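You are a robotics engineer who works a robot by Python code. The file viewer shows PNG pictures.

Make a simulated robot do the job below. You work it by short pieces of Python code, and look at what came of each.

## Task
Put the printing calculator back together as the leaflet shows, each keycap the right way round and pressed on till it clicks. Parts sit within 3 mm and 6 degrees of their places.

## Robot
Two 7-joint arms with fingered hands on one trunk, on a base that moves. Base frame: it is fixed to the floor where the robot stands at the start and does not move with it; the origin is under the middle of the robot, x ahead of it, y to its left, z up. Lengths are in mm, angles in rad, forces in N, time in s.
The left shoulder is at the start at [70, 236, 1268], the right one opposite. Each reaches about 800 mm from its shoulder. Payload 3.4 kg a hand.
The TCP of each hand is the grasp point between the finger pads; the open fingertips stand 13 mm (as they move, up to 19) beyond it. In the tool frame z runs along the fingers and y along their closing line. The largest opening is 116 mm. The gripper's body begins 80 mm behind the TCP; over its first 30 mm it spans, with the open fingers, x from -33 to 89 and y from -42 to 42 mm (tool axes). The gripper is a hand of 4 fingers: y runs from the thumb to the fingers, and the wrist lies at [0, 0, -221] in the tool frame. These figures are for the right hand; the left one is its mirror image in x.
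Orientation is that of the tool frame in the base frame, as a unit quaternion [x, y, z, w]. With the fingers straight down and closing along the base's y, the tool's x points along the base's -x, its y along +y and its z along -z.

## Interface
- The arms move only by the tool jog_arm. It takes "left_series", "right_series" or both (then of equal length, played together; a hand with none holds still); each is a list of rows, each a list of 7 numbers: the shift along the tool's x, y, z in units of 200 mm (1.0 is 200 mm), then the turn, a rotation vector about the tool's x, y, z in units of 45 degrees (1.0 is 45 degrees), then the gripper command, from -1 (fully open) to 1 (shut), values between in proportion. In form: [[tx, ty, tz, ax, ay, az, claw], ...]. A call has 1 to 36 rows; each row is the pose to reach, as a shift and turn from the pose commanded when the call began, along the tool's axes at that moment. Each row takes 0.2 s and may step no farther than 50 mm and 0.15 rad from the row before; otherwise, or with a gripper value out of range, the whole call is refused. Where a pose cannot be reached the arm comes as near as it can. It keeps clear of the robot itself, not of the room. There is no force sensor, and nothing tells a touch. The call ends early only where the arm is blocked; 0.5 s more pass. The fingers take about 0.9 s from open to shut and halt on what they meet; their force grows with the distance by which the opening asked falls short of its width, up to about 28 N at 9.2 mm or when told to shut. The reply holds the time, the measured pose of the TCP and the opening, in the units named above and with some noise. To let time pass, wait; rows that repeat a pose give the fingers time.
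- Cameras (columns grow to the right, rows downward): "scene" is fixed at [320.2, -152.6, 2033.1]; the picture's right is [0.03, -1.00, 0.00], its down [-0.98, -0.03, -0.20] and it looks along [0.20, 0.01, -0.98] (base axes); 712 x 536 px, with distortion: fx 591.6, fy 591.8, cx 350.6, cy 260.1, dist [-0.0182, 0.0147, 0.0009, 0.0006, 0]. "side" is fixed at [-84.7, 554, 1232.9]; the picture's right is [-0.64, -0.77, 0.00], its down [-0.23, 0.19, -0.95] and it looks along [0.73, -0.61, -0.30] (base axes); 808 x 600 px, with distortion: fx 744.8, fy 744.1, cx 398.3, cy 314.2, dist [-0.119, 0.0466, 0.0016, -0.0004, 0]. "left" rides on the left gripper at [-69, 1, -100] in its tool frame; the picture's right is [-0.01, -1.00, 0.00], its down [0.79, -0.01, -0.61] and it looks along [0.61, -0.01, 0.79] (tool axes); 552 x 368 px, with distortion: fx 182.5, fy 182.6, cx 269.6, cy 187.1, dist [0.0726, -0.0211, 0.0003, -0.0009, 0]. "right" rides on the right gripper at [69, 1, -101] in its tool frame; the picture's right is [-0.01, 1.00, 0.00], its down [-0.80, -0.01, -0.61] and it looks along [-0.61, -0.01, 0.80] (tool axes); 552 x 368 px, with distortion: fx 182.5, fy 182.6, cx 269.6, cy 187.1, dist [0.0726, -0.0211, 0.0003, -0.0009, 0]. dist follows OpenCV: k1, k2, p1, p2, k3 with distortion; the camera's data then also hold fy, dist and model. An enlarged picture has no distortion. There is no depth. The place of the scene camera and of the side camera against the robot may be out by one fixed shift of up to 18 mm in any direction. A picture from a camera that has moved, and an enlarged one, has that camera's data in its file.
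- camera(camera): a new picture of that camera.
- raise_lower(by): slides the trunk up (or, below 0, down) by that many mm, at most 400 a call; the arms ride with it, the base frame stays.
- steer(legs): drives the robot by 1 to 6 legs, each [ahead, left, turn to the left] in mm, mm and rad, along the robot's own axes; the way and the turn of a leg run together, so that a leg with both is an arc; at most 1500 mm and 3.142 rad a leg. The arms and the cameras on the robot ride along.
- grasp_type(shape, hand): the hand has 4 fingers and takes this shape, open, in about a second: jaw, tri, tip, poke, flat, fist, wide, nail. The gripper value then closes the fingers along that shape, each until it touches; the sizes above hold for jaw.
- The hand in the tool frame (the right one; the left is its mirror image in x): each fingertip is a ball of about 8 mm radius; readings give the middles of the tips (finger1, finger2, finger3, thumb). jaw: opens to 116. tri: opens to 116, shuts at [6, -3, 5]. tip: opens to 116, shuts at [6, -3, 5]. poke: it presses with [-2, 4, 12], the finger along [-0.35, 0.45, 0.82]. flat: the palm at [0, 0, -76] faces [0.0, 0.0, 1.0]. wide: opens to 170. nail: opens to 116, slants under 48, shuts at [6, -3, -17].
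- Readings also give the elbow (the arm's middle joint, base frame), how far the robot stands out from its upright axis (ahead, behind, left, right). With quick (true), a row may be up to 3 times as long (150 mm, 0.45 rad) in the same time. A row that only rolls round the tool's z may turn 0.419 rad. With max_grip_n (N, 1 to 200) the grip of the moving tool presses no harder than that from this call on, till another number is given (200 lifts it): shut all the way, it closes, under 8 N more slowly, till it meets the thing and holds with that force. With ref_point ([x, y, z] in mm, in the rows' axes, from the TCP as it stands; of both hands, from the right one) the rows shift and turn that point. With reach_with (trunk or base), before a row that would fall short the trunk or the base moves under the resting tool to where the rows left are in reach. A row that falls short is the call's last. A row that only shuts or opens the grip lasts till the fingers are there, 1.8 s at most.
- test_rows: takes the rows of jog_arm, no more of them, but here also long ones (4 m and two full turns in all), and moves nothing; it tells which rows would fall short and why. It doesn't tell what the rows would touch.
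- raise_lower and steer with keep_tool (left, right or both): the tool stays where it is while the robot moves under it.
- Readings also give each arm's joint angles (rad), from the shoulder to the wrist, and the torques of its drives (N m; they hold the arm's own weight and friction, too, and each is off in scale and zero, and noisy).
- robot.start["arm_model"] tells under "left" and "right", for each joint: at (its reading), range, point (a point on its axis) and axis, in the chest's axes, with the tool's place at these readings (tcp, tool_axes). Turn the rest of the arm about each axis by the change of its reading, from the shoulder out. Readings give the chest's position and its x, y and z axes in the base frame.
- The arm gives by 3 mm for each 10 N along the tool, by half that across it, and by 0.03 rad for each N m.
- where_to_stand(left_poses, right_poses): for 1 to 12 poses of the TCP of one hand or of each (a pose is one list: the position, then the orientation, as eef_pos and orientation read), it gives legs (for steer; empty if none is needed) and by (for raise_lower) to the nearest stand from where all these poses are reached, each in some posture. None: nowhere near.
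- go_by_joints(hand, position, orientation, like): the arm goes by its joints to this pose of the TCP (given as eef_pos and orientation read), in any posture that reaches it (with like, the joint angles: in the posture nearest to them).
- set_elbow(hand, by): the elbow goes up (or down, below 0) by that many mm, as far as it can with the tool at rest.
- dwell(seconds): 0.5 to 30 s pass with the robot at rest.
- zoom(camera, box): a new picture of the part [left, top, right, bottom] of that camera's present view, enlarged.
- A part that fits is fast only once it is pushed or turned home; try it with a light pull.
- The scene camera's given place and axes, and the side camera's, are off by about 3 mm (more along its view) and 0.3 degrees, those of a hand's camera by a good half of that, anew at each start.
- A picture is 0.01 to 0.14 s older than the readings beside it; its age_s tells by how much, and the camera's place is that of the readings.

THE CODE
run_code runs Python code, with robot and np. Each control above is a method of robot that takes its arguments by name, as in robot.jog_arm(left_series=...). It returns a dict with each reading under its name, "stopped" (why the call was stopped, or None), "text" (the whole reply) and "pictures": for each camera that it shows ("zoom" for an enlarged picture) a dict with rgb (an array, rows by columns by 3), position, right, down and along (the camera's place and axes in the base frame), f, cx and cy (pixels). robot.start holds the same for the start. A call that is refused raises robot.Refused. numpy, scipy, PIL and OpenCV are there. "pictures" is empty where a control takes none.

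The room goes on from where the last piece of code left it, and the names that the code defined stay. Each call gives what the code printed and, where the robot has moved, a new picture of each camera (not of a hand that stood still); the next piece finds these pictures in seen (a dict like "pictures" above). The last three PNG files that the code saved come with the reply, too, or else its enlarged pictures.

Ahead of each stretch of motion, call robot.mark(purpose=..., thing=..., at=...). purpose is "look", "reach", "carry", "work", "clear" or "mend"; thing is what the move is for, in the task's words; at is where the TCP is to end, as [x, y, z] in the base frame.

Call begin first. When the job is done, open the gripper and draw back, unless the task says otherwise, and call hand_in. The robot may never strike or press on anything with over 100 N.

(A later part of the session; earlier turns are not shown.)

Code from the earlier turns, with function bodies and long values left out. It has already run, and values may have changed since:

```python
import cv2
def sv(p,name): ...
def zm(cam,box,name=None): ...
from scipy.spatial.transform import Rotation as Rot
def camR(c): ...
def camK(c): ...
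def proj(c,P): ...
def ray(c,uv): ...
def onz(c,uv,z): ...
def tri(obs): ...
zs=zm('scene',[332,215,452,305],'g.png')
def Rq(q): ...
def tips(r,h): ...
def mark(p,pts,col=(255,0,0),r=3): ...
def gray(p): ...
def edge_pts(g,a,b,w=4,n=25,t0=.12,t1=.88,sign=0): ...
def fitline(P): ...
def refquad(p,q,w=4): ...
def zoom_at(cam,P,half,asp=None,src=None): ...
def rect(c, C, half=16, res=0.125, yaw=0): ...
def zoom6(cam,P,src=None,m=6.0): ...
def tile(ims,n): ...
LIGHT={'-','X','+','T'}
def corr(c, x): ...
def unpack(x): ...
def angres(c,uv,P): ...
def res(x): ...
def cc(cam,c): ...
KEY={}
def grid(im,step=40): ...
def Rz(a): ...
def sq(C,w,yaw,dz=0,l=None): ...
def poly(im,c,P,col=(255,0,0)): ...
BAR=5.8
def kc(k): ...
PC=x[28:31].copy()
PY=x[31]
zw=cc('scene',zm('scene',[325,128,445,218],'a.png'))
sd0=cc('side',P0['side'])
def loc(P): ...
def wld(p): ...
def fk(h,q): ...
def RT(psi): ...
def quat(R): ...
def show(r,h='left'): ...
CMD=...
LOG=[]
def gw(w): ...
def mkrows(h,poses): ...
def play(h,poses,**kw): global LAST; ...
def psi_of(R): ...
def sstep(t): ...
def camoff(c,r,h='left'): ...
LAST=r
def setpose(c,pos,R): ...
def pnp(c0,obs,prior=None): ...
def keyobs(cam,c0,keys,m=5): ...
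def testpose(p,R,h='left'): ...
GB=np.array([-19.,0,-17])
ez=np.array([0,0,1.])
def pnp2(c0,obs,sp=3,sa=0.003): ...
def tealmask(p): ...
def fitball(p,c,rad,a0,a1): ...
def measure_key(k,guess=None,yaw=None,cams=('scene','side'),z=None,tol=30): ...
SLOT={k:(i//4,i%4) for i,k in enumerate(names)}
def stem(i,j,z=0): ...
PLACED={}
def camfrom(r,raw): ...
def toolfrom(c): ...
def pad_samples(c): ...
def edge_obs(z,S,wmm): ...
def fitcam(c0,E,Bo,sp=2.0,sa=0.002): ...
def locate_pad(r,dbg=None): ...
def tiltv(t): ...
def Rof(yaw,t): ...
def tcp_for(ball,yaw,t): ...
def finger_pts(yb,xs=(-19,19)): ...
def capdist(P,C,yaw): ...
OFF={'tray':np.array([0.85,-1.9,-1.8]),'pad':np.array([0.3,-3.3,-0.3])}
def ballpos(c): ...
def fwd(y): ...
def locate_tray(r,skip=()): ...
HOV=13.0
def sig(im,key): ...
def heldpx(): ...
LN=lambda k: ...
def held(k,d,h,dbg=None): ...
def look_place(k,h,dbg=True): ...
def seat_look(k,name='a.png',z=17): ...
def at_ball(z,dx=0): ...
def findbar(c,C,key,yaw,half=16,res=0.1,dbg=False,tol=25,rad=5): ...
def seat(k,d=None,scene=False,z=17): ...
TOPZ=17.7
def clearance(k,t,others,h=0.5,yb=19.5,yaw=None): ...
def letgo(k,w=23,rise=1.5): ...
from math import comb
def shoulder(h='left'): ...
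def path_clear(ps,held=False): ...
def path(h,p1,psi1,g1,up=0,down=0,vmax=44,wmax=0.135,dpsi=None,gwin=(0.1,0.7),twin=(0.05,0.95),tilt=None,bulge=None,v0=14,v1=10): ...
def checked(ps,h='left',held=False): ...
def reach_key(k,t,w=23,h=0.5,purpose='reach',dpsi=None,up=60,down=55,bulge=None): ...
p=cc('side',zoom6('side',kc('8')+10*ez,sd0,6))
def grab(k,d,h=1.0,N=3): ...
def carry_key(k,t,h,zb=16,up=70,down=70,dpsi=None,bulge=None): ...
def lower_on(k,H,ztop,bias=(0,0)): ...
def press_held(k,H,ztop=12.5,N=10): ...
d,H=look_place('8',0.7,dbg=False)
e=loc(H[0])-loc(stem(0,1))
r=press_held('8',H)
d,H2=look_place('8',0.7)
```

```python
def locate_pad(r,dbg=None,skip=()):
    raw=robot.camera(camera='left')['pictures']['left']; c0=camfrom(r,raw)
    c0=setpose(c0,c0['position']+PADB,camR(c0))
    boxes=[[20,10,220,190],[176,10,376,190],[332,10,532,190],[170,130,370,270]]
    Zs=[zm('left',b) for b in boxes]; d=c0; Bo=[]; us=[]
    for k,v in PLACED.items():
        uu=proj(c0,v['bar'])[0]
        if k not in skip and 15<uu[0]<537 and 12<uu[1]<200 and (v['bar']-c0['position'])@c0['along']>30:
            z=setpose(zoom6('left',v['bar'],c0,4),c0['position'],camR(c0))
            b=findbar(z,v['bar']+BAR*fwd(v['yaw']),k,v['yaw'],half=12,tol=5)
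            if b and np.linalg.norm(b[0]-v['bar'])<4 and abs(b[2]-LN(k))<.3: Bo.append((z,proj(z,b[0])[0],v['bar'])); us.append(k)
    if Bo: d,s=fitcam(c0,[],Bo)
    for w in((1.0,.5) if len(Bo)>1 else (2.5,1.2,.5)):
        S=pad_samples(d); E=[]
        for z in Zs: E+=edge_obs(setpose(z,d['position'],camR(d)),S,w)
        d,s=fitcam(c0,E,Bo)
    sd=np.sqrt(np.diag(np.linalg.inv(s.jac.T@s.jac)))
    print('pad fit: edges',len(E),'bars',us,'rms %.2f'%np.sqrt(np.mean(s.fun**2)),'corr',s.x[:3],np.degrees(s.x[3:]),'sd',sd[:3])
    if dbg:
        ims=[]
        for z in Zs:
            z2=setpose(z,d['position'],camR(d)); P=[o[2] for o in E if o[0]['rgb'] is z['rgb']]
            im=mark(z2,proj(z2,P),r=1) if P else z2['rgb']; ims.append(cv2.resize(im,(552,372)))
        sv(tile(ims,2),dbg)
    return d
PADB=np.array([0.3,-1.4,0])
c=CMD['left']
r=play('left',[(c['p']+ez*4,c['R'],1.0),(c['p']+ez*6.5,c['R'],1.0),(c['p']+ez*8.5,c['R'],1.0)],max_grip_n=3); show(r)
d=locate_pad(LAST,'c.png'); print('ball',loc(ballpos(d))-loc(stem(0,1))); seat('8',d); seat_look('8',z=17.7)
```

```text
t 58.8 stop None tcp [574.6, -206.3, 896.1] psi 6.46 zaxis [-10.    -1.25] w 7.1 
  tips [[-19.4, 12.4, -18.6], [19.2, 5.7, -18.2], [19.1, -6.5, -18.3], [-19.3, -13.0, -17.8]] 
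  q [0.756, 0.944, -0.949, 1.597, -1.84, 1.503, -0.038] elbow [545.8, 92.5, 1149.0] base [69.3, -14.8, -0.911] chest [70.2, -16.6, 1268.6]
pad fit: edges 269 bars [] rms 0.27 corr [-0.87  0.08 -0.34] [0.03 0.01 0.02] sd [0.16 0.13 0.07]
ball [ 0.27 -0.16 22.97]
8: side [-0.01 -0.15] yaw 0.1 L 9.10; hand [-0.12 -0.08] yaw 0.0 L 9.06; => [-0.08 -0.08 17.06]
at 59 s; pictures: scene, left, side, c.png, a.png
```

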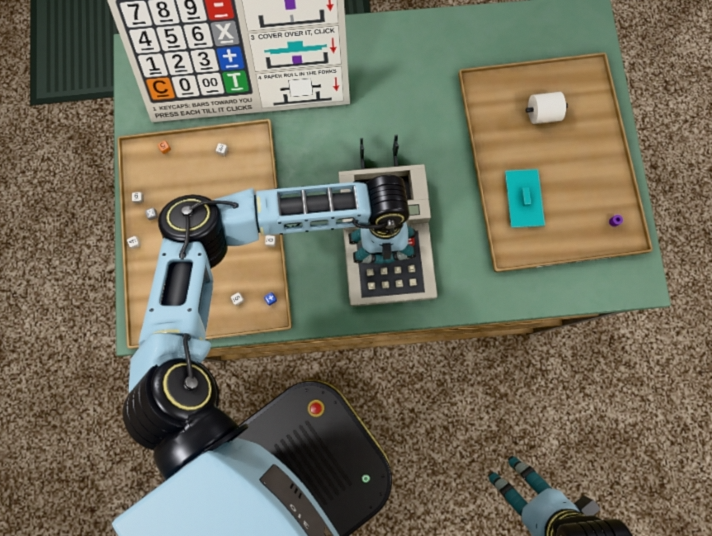

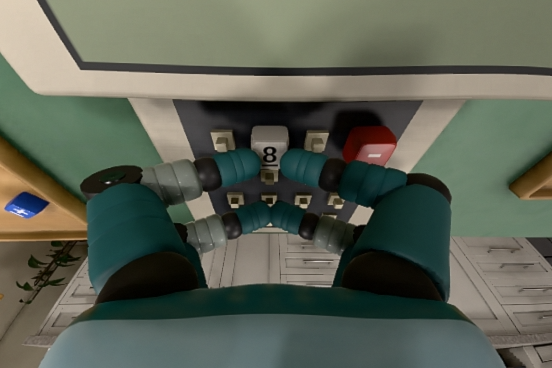

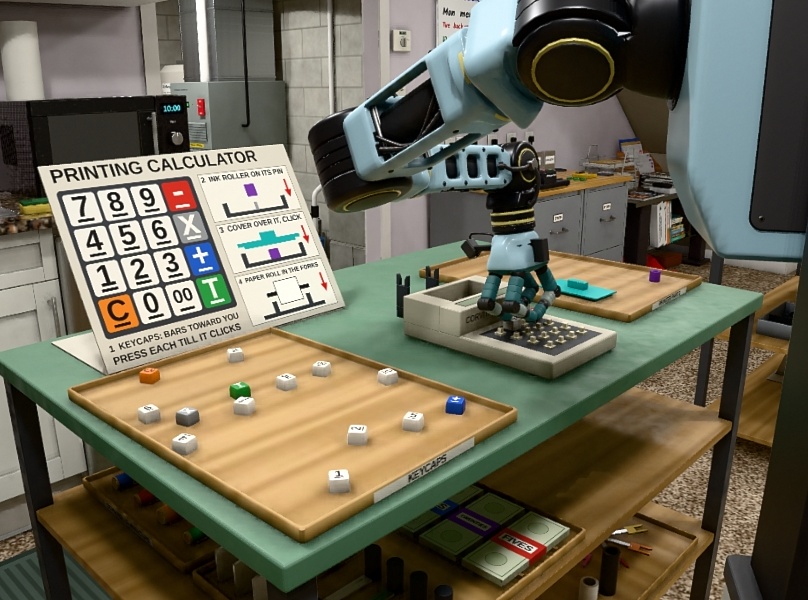

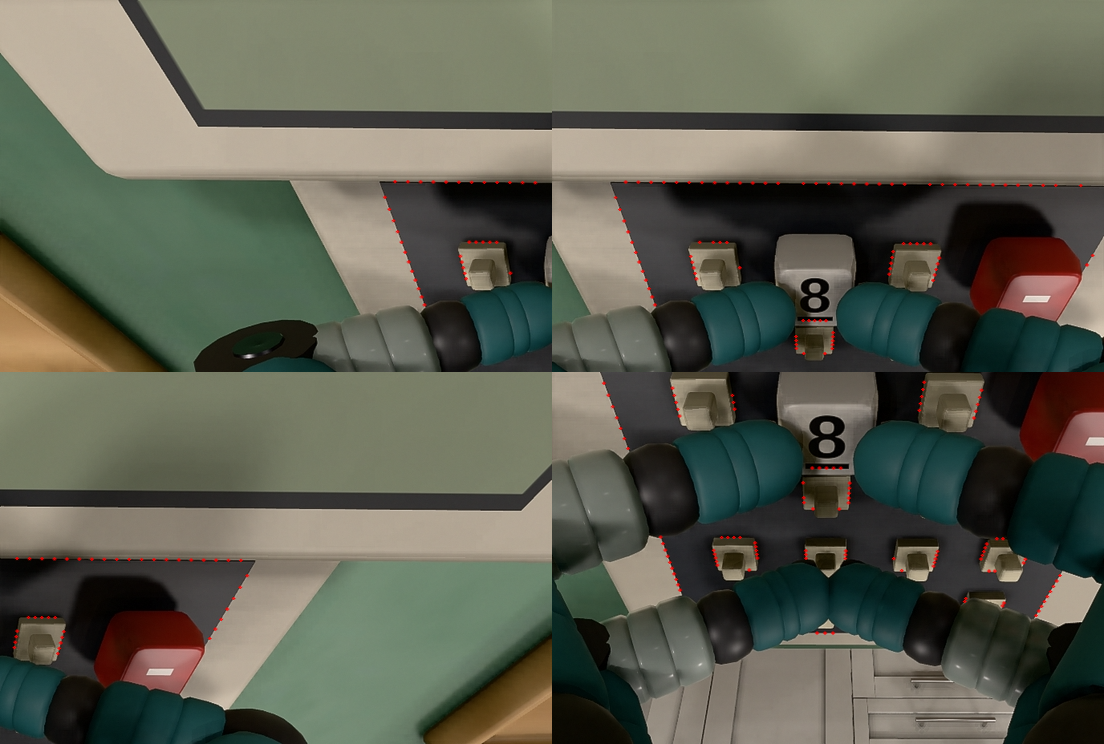

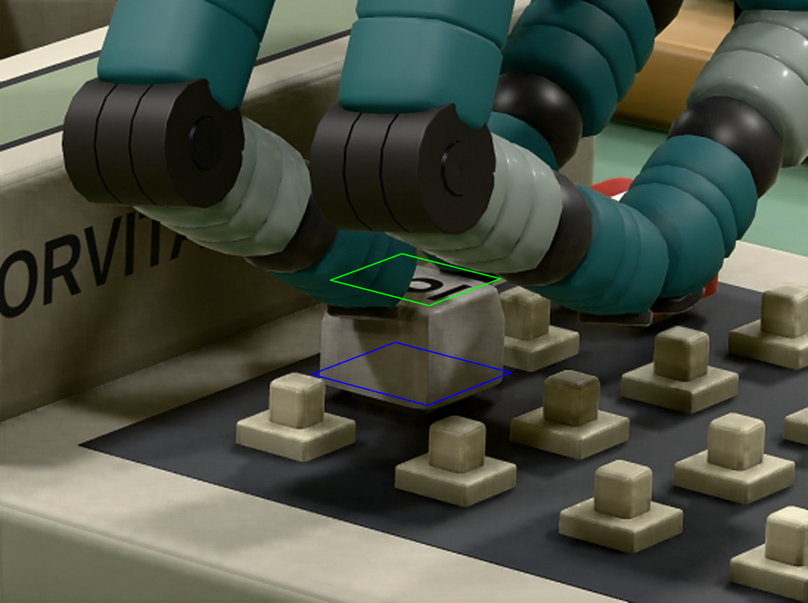

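```python
LN=lambda k: 9.10 if k in LIGHT else 9.03
print(loc(onz(cc('scene',zs),[(125.5,35),(520,2)],PC[2]+35.1)),loc(onz(zw,[(162,488),(558,453),(565,517)],PC[2]+35.1)))
_pad_samples=pad_samples
def pad_samples(c):
    S=_pad_samples(c); L=loc(c['position']); out=[]
    for s in S:
        q=loc(s[0])
        if L[0]>72:
            zc=q[2]+(L[2]-q[2])*(72-q[0])/(L[0]-q[0])
            if zc<39: continue
        out.append(s)
    return out
def done(k): PLACED[k]=dict(bar=stem(*SLOT[k],TOPZ)+Rz(PY)@np.array([-BAR,-0.1,0]),yaw=PY)
def confirm(k):
    o=seat(k,None,True)
    if o is not None:
        q=loc(o[0]+BAR*fwd(o[1]))-loc(stem(*SLOT[k]))
        if np.abs(q[:2]).max()<.5 and abs(q[2]-TOPZ)<.4: PLACED[k]['bar']=o[0]; print('  ',k,'clicked')
        else: print('  ',k,'NOT AS EXPECTED')
done('8'); letgo('8')
d=reach_key('7',8,h=1.5); confirm('8')
e=(ballpos(d)-kc('7'))@Rz(KEY['7']['yaw']); assert np.abs(e[:2]).max()<3.5 and 11<e[2]<18
grab('7',d,1.5)
r=carry_key('7',8,1.5)
d,H=look_place('7',1.5)
```

```text
[[ 84.48  65.04  35.1 ]
 [ 84.17 -64.12  35.1 ]] [[105.94  64.79  35.1 ]
 [106.3  -65.51  35.1 ]
 [ 84.5  -65.37  35.1 ]]
t 63.1 stop None tcp [627.6, 218.5, 878.7] psi -55.94 zaxis [-4.74  6.66] w 22.2 
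  tips [[-18.9, 18.5, -18.5], [18.8, 18.3, -17.1], [18.8, -18.7, -18.4], [-19.1, -18.9, -16.8]] 
  q [0.457, 1.991, -1.471, 1.803, -1.325, 0.716, -1.913] elbow [483.3, 260.7, 1347.1] base [69.3, -14.9, -0.911] chest [70.8, -15.3, 1267.7]
tray fit [('7', 9.1, -0.2), ('X', 9.22, -0.0), ('2', 9.11, 0.1), ('T', 9.18, -0.1)] rms 0.42 corr [ 0.02 -1.09 -0.11] [-0.02 -0.05  0.01]
offset [ 2.32  0.76 -1.66] ball rel key [-0.61  2.59 13.06] yaw err 0.08
8: side [ 1.38 -2.07] yaw 0.0 L 8.94; scene [-0.02 -0.15] yaw 0.1 L 8.90; => [-0.1  -0.01 17.83]
   8 clicked
grab: gap 32.5 [-18.7  17.2 -17.2 -19.2 -15.3 -18.6] None
t 69.0 stop None tcp [572.2, -177.9, 904.0] psi 6.44 zaxis [-7.96 -1.02] w 0.0 
  tips [[-18.9, 6.8, -18.3], [19.6, 6.1, -15.7], [19.9, -6.7, -15.6], [-19.1, -6.1, -18.5]] 
  q [0.663, 1.044, -0.88, 1.737, -1.859, 1.503, -0.005] elbow [545.7, 124.7, 1153.7] base [69.3, -14.9, -0.911] chest [69.8, -17.6, 1268.3]
pad fit: edges 140 bars ['-'] rms 0.36 corr [-0.51 -0.1   0.43] [ 0.09 -0.04  0.11] sd [0.2  0.19 0.11]
offset [ 2.51 -1.64 -1.19]
no bar
at 69 s; pictures: scene, left, side, b.png
```

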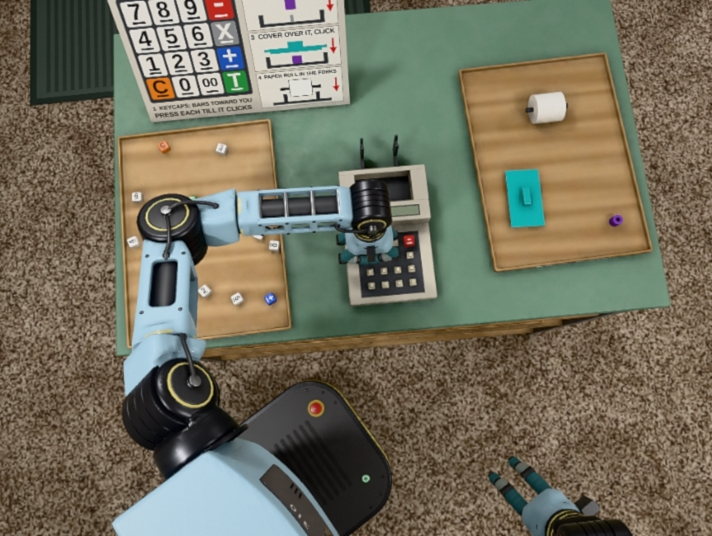

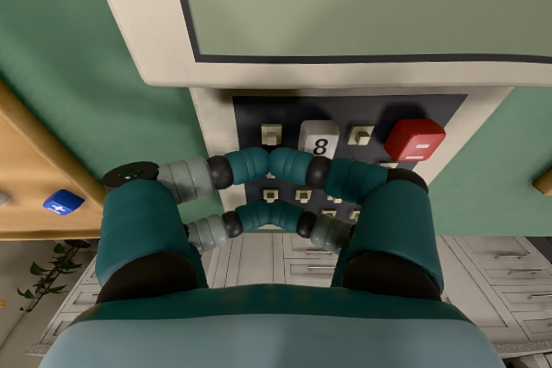

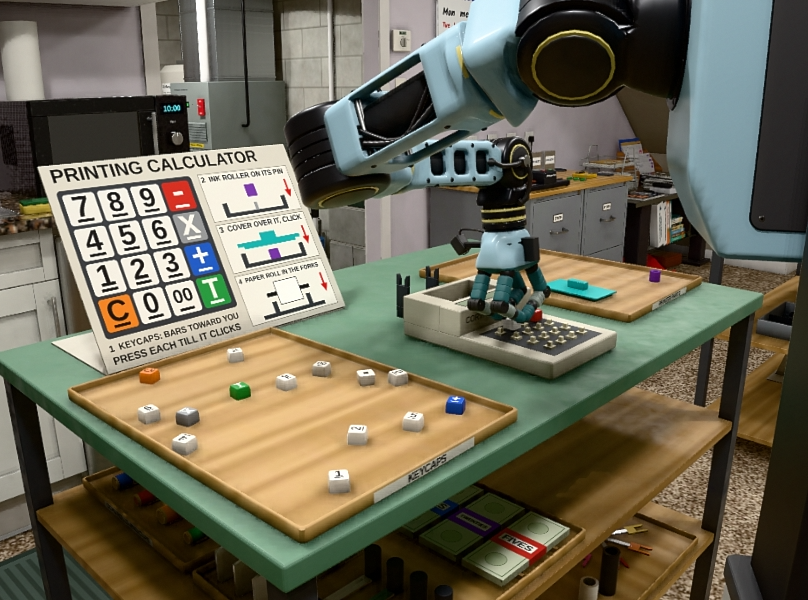

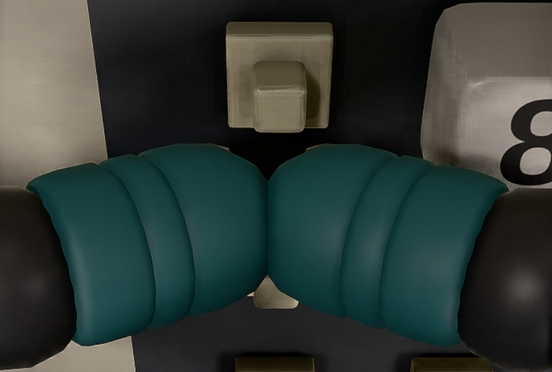

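```python
pu=cc('side',zm('side',[345,350,425,405],'a.png'))
zm('side',[225,335,425,430],'b.png')
pv=cc('scene',zm('scene',[225,205,305,265],'c.png'))
for h_,c_,r_ in LOG[-3:]: print(c_['p'],r_['time_s'],r_['left_fingertips'])
```

```text
[625.8  217.12 879.69] 63.1 [[-18.9, 18.5, -18.5], [18.8, 18.3, -17.1], [18.8, -18.7, -18.4], [-19.1, -18.9, -16.8]]
[623.99 215.16 868.13] 65.0 [[-18.7, 17.2, -17.2], [18.7, 6.7, -17.1], [20.1, -7.3, -16.4], [-19.2, -15.3, -18.6]]
[ 569.83 -177.1   904.69] 69.0 [[-18.9, 6.8, -18.3], [19.6, 6.1, -15.7], [19.9, -6.7, -15.6], [-19.1, -6.1, -18.5]]
at 69 s; pictures: a.png, b.png, c.png
```

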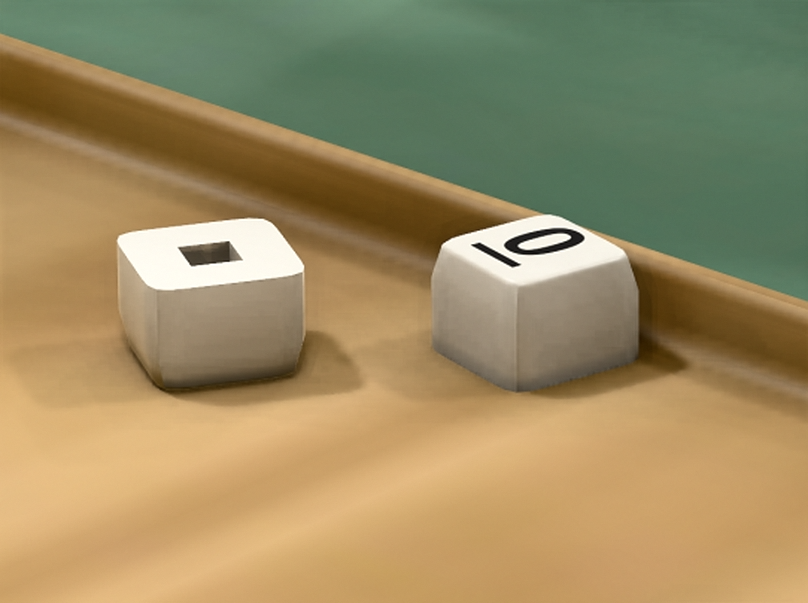

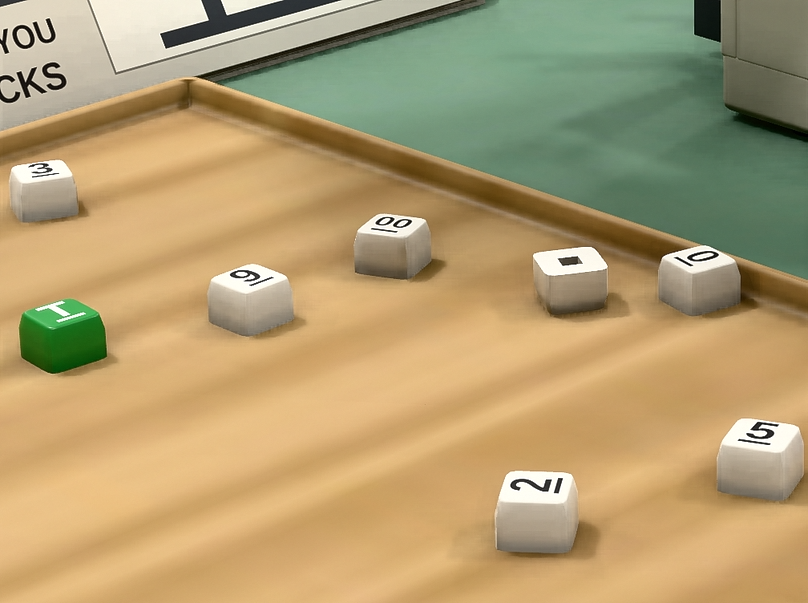

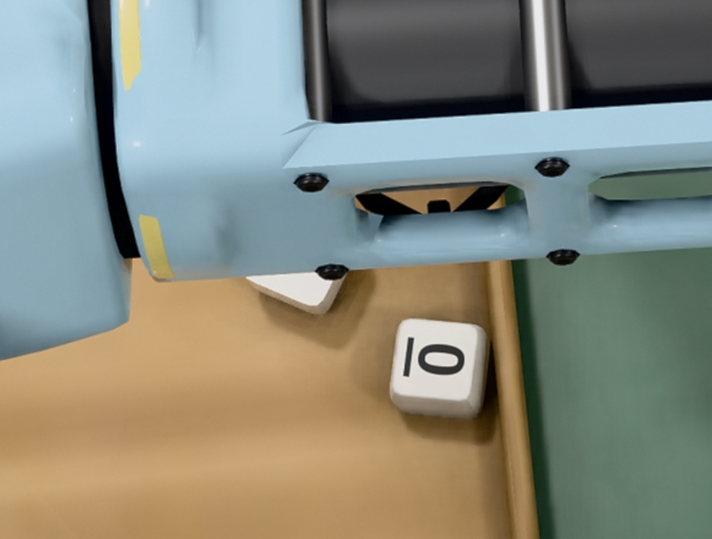

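```python
g=onz(pv,(437,360),879.1)[0]
o=measure_key('0',g,np.radians(-94))
KEY['0']['bar']=np.mean([b[0] for c_,b in o],0); KEY['0']['yaw']=np.mean([b[1] for c_,b in o])
Q=onz(pu,[(184,266),(238,262),(229,241),(178,246)],879.1); print(Q,[np.linalg.norm(Q[i]-Q[i-1]) for i in range(4)])
C7=Q.mean(0); sv(grid(rect(pu,C7,18,.06)),'a.png')
v=Q[1]-Q[0]; y7=np.arctan2(v[1],v[0]); print(C7,np.degrees(y7))
KEY['7']=dict(bar=C7-BAR*fwd(y7),yaw=y7)
ORDER=['9','6','4','X','5','+','1','3','2','T','C','00','0','7']
for n,k in enumerate(ORDER): print(k,[(t,h_,clearance(k,t,ORDER[n:],h_,19.3)) for t,h_ in((8,-.5),(12,-.5),(8,-2),(12,-2),(18,-2))])
```

```text
scene (array([592.18,  14.55, 879.1 ]), np.float64(-94.3))
side (array([592.01,  14.78, 879.1 ]), np.float64(-94.3))
[[613.7   46.19 879.1 ]
 [610.48  40.34 879.1 ]
 [616.67  37.02 879.1 ]
 [619.41  42.83 879.1 ]] [np.float64(6.622577222149679), np.float64(6.674756044042399), np.float64(7.027552612004321), np.float64(6.418052717955003)]
[615.06  41.6  879.1 ] -118.86827386850041
9 [(8, -0.5, ('00', 7.1)), (12, -0.5, ('00', 6.8)), (8, -2, ('00', 5.8)), (12, -2, ('00', 5.5)), (18, -2, ('00', 5.1))]
6 [(8, -0.5, ('X', -3.1)), (12, -0.5, ('X', -0.5)), (8, -2, ('X', -4.6)), (12, -2, ('X', -2.0)), (18, -2, ('rim', -0.3))]
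4 [(8, -0.5, ('rim', 3.6)), (12, -0.5, ('rim', 3.5)), (8, -2, ('rim', 2.8)), (12, -2, ('rim', 2.6)), (18, -2, ('rim', 2.3))]
X [(8, -0.5, ('rim', 15.4)), (12, -0.5, ('rim', 16.2)), (8, -2, ('rim', 14.2)), (12, -2, ('rim', 14.8)), (18, -2, ('rim', 14.2))]
5 [(8, -0.5, ('2', 7.1)), (12, -0.5, ('2', 9.2)), (8, -2, ('2', 5.8)), (12, -2, ('2', 8.1)), (18, -2, ('2', 11.3))]
+ [(8, -0.5, ('rim', 11.9)), (12, -0.5, ('rim', 11.4)), (8, -2, ('rim', 11.0)), (12, -2, ('rim', 10.4)), (18, -2, ('rim', 9.6))]
1 [(8, -0.5, ('rim', -0.5)), (12, -0.5, ('rim', 2.0)), (8, -2, ('rim', -1.0)), (12, -2, ('rim', 0.5)), (18, -2, ('rim', 4.3))]
3 [(8, -0.5, ('rim', 24.9)), (12, -0.5, ('rim', 23.7)), (8, -2, ('rim', 23.7)), (12, -2, ('rim', 22.6)), (18, -2, ('rim', 20.7))]
2 [(8, -0.5, ('rim', 32.2)), (12, -0.5, ('rim', 35.0)), (8, -2, ('rim', 31.1)), (12, -2, ('rim', 33.9)), (18, -2, ('rim', 38.1))]
T [(8, -0.5, ('00', 40.6)), (12, -0.5, ('00', 40.8)), (8, -2, ('00', 39.9)), (12, -2, ('00', 40.1)), (18, -2, ('00', 40.5))]
C [(8, -0.5, ('rim', 10.7)), (12, -0.5, ('rim', 10.2)), (8, -2, ('rim', 9.7)), (12, -2, ('rim', 9.2)), (18, -2, ('rim', 8.5))]
00 [(8, -0.5, ('7', 12.9)), (12, -0.5, ('7', 13.3)), (8, -2, ('7', 11.9)), (12, -2, ('7', 12.3)), (18, -2, ('7', 12.8))]
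0 [(8, -0.5, ('7', -3.1)), (12, -0.5, ('7', -1.0)), (8, -2, ('7', -4.6)), (12, -2, ('7', -2.0)), (18, -2, ('7', -0.5))]
7 [(8, -0.5, ('rim', 15.5)), (12, -0.5, ('rim', 14.9)), (8, -2, ('rim', 14.4)), (12, -2, ('rim', 13.7)), (18, -2, ('rim', 12.7))]
at 69 s; pictures: a.png
```

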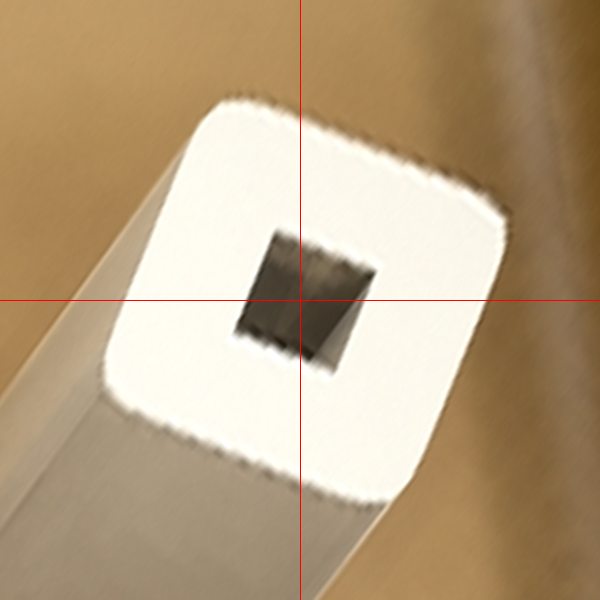

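```python
C7=np.array([614.9,41.3,879.1]); y7=np.radians(-23); KEY['7']=dict(bar=C7-BAR*fwd(y7),yaw=y7)
OFF['tray']=np.array([1.5,-0.5,-0.7]); OFF['pad']=np.array([2.2,-2.3,-1.3])
_locate_tray=locate_tray
SKIP=['7']
def locate_tray(r,skip=()): return _locate_tray(r,tuple(skip)+tuple(SKIP))
d=reach_key('9',8,h=-0.5)
e=(ballpos(d)-kc('9'))@Rz(KEY['9']['yaw']); assert np.abs(e[:2]).max()<4 and 9<e[2]<16
r=grab('9',d,-0.5)
d2=locate_tray(r,skip=('9',)); print('ball rel key',(ballpos(d2)-kc('9'))@Rz(KEY['9']['yaw']))
sv(zm('left',[225,120,317,190]),'b.png')
p=cc('side',zoom6('side',kc('9')+5*ez,sd0,9)); sv(mark(p,proj(p,tips(r,'left'))),'a.png')
```

```text
t 72.7 stop None tcp [647.3, 121.3, 875.0] psi 8.51 zaxis [-7.82 -1.15] w 23.4 
  tips [[-19.8, 20.4, -16.5], [19.1, 20.2, -17.1], [18.8, -19.4, -16.8], [-19.4, -20.3, -18.6]] 
  q [0.365, 1.848, -1.208, 1.73, -1.213, 0.82, -0.766] elbow [506.2, 246.2, 1316.4] base [69.3, -14.9, -0.911] chest [70.0, -15.6, 1268.4]
tray fit [('9', 8.99, -0.1), ('4', 8.95, -0.3), ('00', 9.01, -0.1), ('T', 9.08, -0.2)] rms 0.38 corr [1.28 0.66 0.19] [-0.01  0.06 -0.1 ]
offset [ 1.14 -1.39 -2.74] ball rel key [-0.5  -0.84 10.48] yaw err -0.00
grab: gap 32.1 [-18.7  16.8 -17.7 -18.6 -15.3 -16.8] None
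tray fit [('T', 9.11, -0.2)] rms 0.25 corr [ 0.62 -0.21  0.35] [0.   0.02 0.01]
ball rel key [0.32 0.13 0.78]
at 75 s; pictures: scene, left, side, b.png, a.png
```

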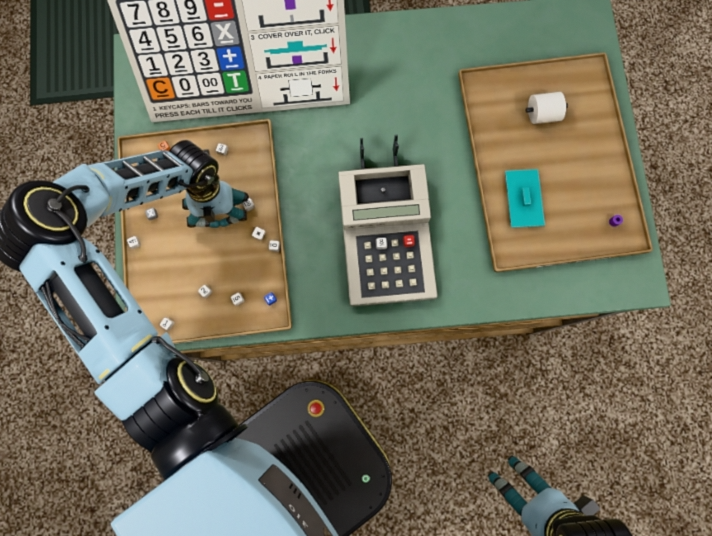

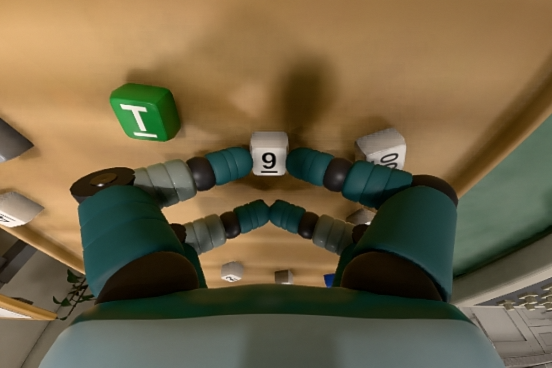

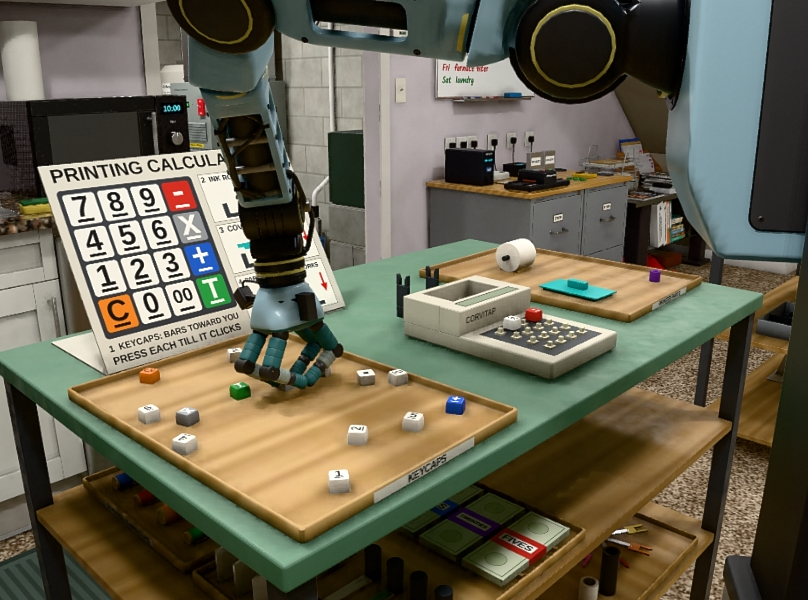

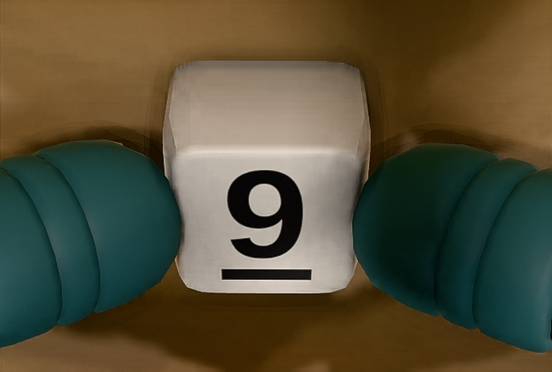

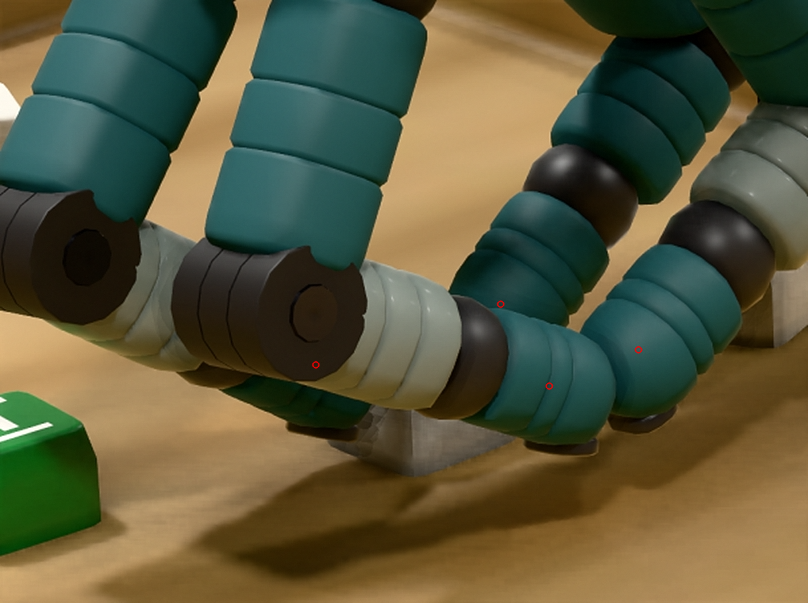

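```python
for h_,c_,r_ in LOG[-2:]: print(c_['p'],r_['left_eef_pos'],np.array(r_['left_eef_pos'])-c_['p'])
for hh in(-1,0,1): held('9',d2,hh)
def ballgap():
    z=zm('left',[225,120,317,190]); m=tealmask(z); out=[]
    rows=m[190:260]
    L=np.array([np.nonzero(r[:270]>0.15)[0].max() for r in rows]); Rr=np.array([270+np.nonzero(r[270:]>0.15)[0].min() for r in rows])
    g=(Rr.min()-L.max())*94.5/z['f']; print('ball gap %.2f'%g); return g
ballgap()
```

```text
[645.77 121.22 878.09] [647.3, 121.3, 875.0] [ 1.53  0.08 -3.09]
[646.14 122.12 867.11] [647.6, 121.6, 866.0] [ 1.46 -0.52 -1.11]
held: L 8.767 (height hint -2.20) top rel balls [1.32 0.45 1.  ] yaw rel hand 0.23
held: L 8.887 (height hint -1.20) top rel balls [0.47 0.45 0.  ] yaw rel hand 0.21
held: L 9.007 (height hint -0.19) top rel balls [-0.38  0.44 -1.  ] yaw rel hand 0.21
ball gap 16.70
at 75 s; pictures: 362_zoom.png, 363_zoom.png, 364_zoom.png
```

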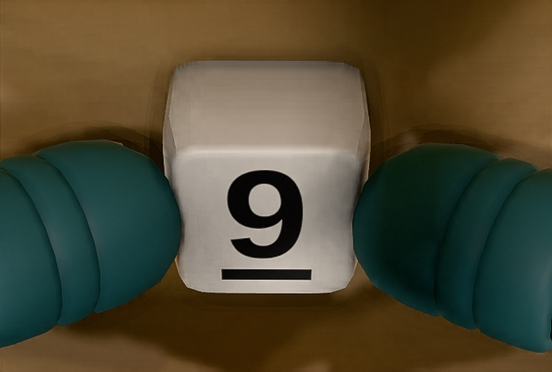

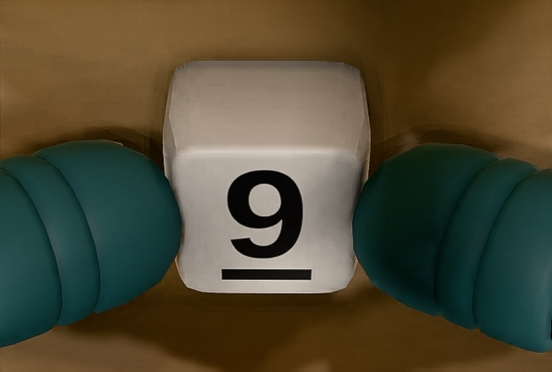

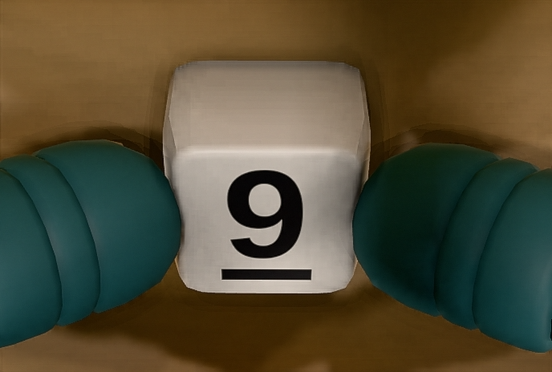

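```python
def cap_rel(k,d,h0):
    """top of the cap from the balls (hand's heading axes), with its depth from the bar's length"""
    p,R=toolfrom(d); y=psi_of(R); z=setpose(zm('left',[225,120,317,190]),d['position'],camR(d)); h=h0
    for it in range(2):
        C=ballpos(d)-ez*h; b=findbar(z,C,k,y,half=12,tol=12)
        if b is None: return None
        if it==0: h-=(d['position'][2]-C[2])*(1-LN(k)/b[2])
    return (b[0]+BAR*fwd(b[1])-ballpos(d))@Rz(y),b[1]-y
c=CMD['left']; robot.mark(purpose='mend',thing='keycap 9',at=[float(a) for a in c['p']-ez*1.8])
p1=c['p']-ez*1.8
r=play('left',[(c['p'],c['R'],gw(21)),(p1,c['R'],gw(21))]); show(r)
d2=locate_tray(r); print((ballpos(d2)-kc('9'))@Rz(KEY['9']['yaw']),cap_rel('9',d2,-.5))
```

```text
t 76.2 stop None tcp [647.2, 120.7, 865.3] psi 8.51 zaxis [-7.82 -1.15] w 21.2 
  tips [[-19.5, 18.9, -17.4], [19.3, 19.2, -17.5], [19.1, -18.8, -17.0], [-18.5, -19.1, -17.7]] 
  q [0.356, 1.817, -1.211, 1.702, -1.22, 0.81, -0.771] elbow [510.3, 244.8, 1308.9] base [69.3, -14.9, -0.911] chest [70.1, -15.6, 1268.4]
tray fit [('9', 9.08, 0.1), ('T', 9.17, -0.2)] rms 0.25 corr [ 0.64 -0.75 -0.39] [-0.01 -0.01  0.06]
[ 0.7  -0.7   0.18] (array([-0.51,  0.67, -0.01]), np.float64(-0.0007568690546407297))
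at 76 s; pictures: scene, left, side, 368_zoom.png, 369_zoom.png, 370_zoom.png
```

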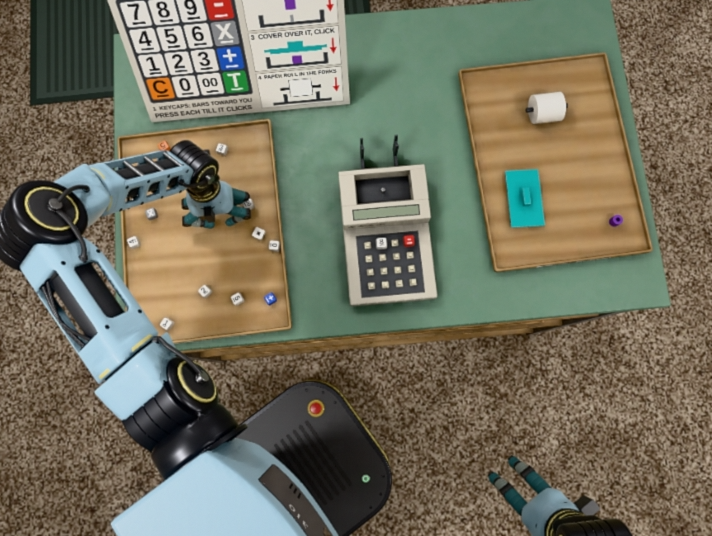

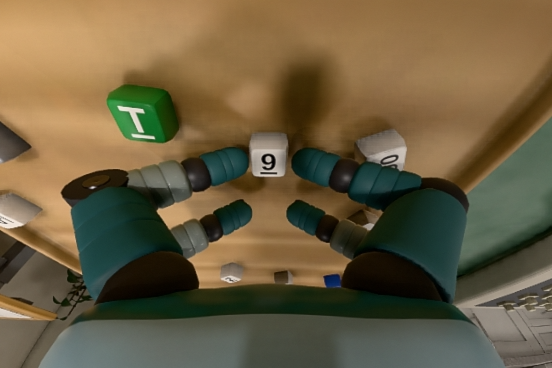

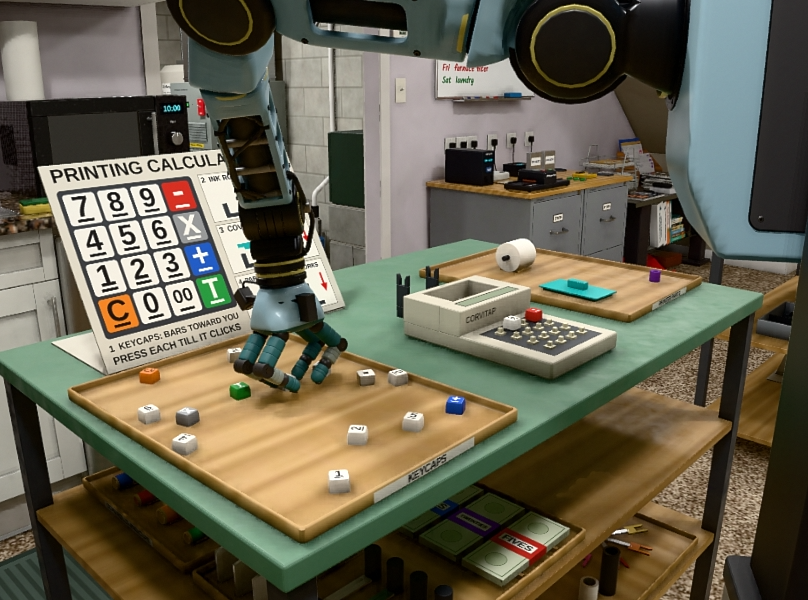

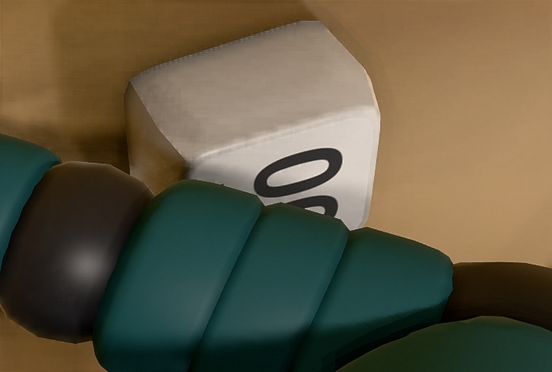

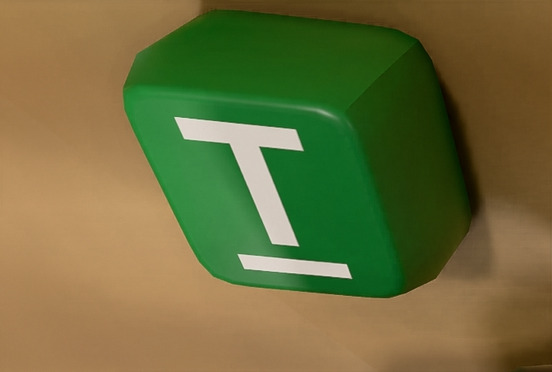

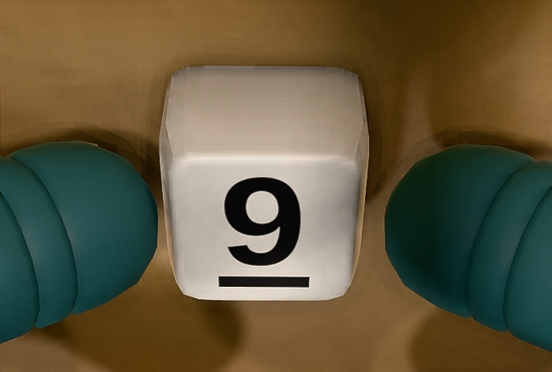

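```python
c=CMD['left']; p1=c['p']+Rz(KEY['9']['yaw'])@np.array([-.4,.5,-0.8])
r=play('left',[(p1,c['R'],c['g']),(p1,c['R'],1.0)],max_grip_n=3); show(r)
d2=locate_tray(r,skip=('9',)); q=cap_rel('9',d2,-.5); print(q); ballgap()
assert q[0][2]>-0.3
r=carry_key('9',8,-q[0][2],zb=16.5)
ballgap()
d,H=look_place('9',-q[0][2])
```

```text
t 77.3 stop None tcp [647.6, 120.7, 864.4] psi 8.51 zaxis [-7.82 -1.15] w 10.4 
  tips [[-19.1, 17.1, -16.7], [19.6, 7.1, -17.2], [19.0, -7.6, -17.0], [-18.6, -16.5, -16.4]] 
  q [0.354, 1.817, -1.215, 1.703, -1.22, 0.805, -0.771] elbow [510.3, 244.8, 1308.9] base [69.3, -14.9, -0.911] chest [70.0, -15.6, 1268.4]
tray fit [('T', 9.16, -0.2)] rms 0.05 corr [-0.1  -0.04 -0.08] [ 0. -0.  0.]
(array([ 0.07, -0.05,  1.01]), np.float64(-0.0019822928620746583))
ball gap 17.96
t 81.2 stop None tcp [578.1, -232.4, 903.1] psi 6.56 zaxis [-7.96 -1.03] w 9.1 
  tips [[-19.0, 15.5, -17.1], [19.3, 6.3, -17.6], [19.2, -6.9, -18.1], [-19.0, -15.5, -17.5]] 
  q [0.764, 0.838, -0.89, 1.539, -1.937, 1.574, -0.028] elbow [539.0, 72.4, 1137.7] base [69.3, -14.9, -0.911] chest [70.0, -16.6, 1267.7]
ball gap 14.96
pad fit: edges 173 bars [] rms 0.31 corr [-0.52  0.51  0.2 ] [ 0.11 -0.06  0.03] sd [0.22 0.18 0.1 ]
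offset [ 1.93 -1.99 -0.21]
held: L 8.872 (height hint -1.31) top rel balls [ 1.38 -0.06  1.01] yaw rel hand -0.16
cap top rel stem foot [ 1.13  0.34 31.61] yaw err -0.05
at 81 s; pictures: scene, left, side, b.png, a.png
```

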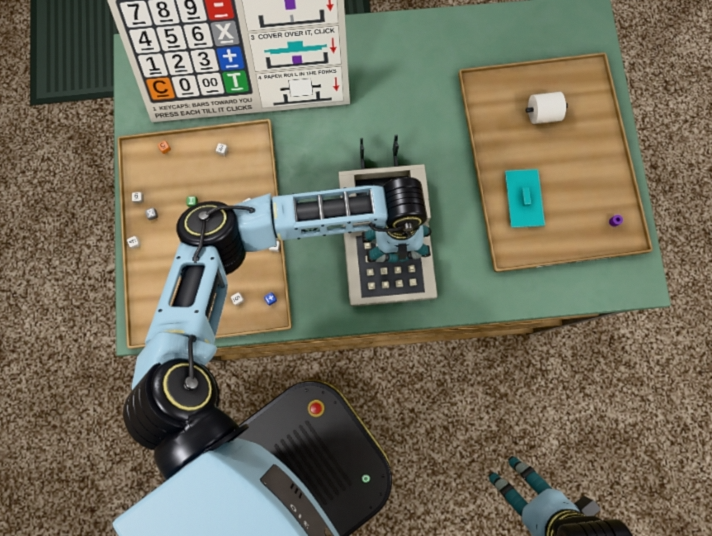

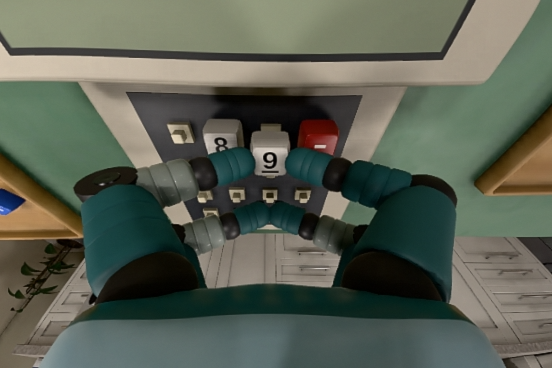

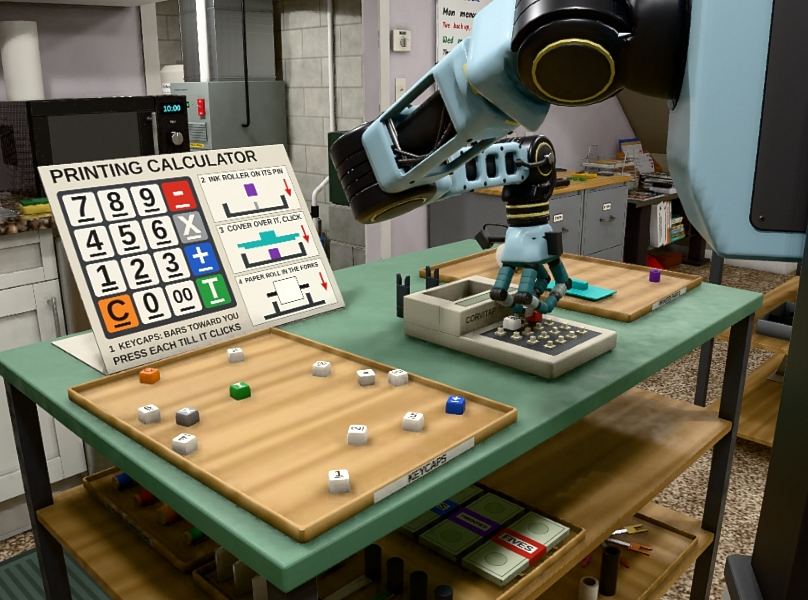

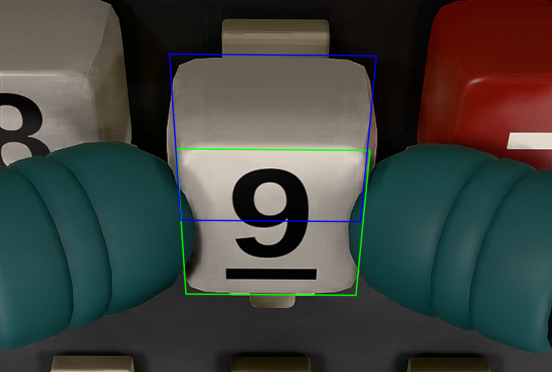

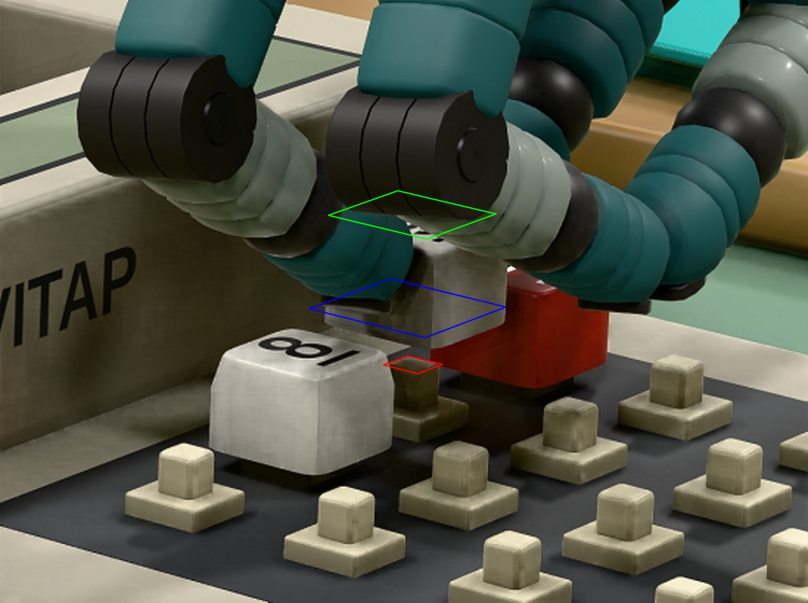

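```python
CAPH=14.7
def look_place(k,h,dbg=True,quiet=False):
    i,j=SLOT[k]; d=locate_pad(LAST); p,R=toolfrom(d); y0=psi_of(R)
    q=cap_rel(k,d,h)
    if q is None: print('no bar'); sv(zm('left',[225,120,317,190]),'b.png'); return d,None
    top=ballpos(d)+Rz(y0)@q[0]; y=y0+q[1]
    print('offset',p-CMD['left']['p'],'top rel balls',q[0],'| cap top rel stem foot',loc(top)-loc(stem(i,j)),'yaw err %.2f'%np.degrees(y-PY))
    if dbg:
        z=setpose(zm('left',[225,120,317,190]),d['position'],camR(d)); im=z['rgb'].copy(); poly(im,z,sq(top,17,y),(0,255,0)); poly(im,z,sq(top,20,y,-CAPH),(0,0,255)); sv(im,'b.png')
        s=cc('side',zoom6('side',stem(i,j,18),sd0,10)); im=s['rgb'].copy()
        poly(im,s,sq(top,17,y),(0,255,0)); poly(im,s,sq(top,20,y,-CAPH),(0,0,255)); poly(im,s,sq(stem(i,j,9.2),6,PY),(255,0,0)); sv(im,'a.png')
    return d,(top,y,-q[0][2])
def lower_on(k,H,ztop,fr=(.25,.65,1),gain=1.0):
    i,j=SLOT[k]; c=CMD['left']; top,y,h=H
    dl=(stem(i,j,ztop)+Rz(PY)@np.array([0,-.08,0])-top)*[gain,gain,1]
    ye=np.clip(PY-y,-.05,.05)*(0.6 if abs(PY-y)>np.radians(1) else 0); R=Rz(ye)@c['R']; dl=dl+c['R']@GB-R@GB
    return play('left',[(c['p']+dl*[1,1,f],R,1.0) for f in fr])
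d,H=look_place('9',0.3,False)
r=lower_on('9',H,24.8); d,H=look_place('9',H[2])
```

```text
pad fit: edges 173 bars [] rms 0.31 corr [-0.53  0.49  0.18] [ 0.1  -0.06  0.03] sd [0.22 0.18 0.1 ]
offset [ 1.95 -1.99 -0.21] top rel balls [ 0.29 -0.07 -0.28] | cap top rel stem foot [ 0.05  0.33 30.33] yaw err -0.06
pad fit: edges 157 bars [] rms 0.29 corr [-0.38  0.04 -0.16] [ 0.08 -0.06  0.02] sd [0.2  0.17 0.11]
offset [ 2.49 -2.26 -0.12] top rel balls [ 0.16 -0.05 -0.38] | cap top rel stem foot [ 0.39 -0.4  24.78] yaw err 0.44
at 82 s; pictures: scene, left, side, b.png, a.png
```

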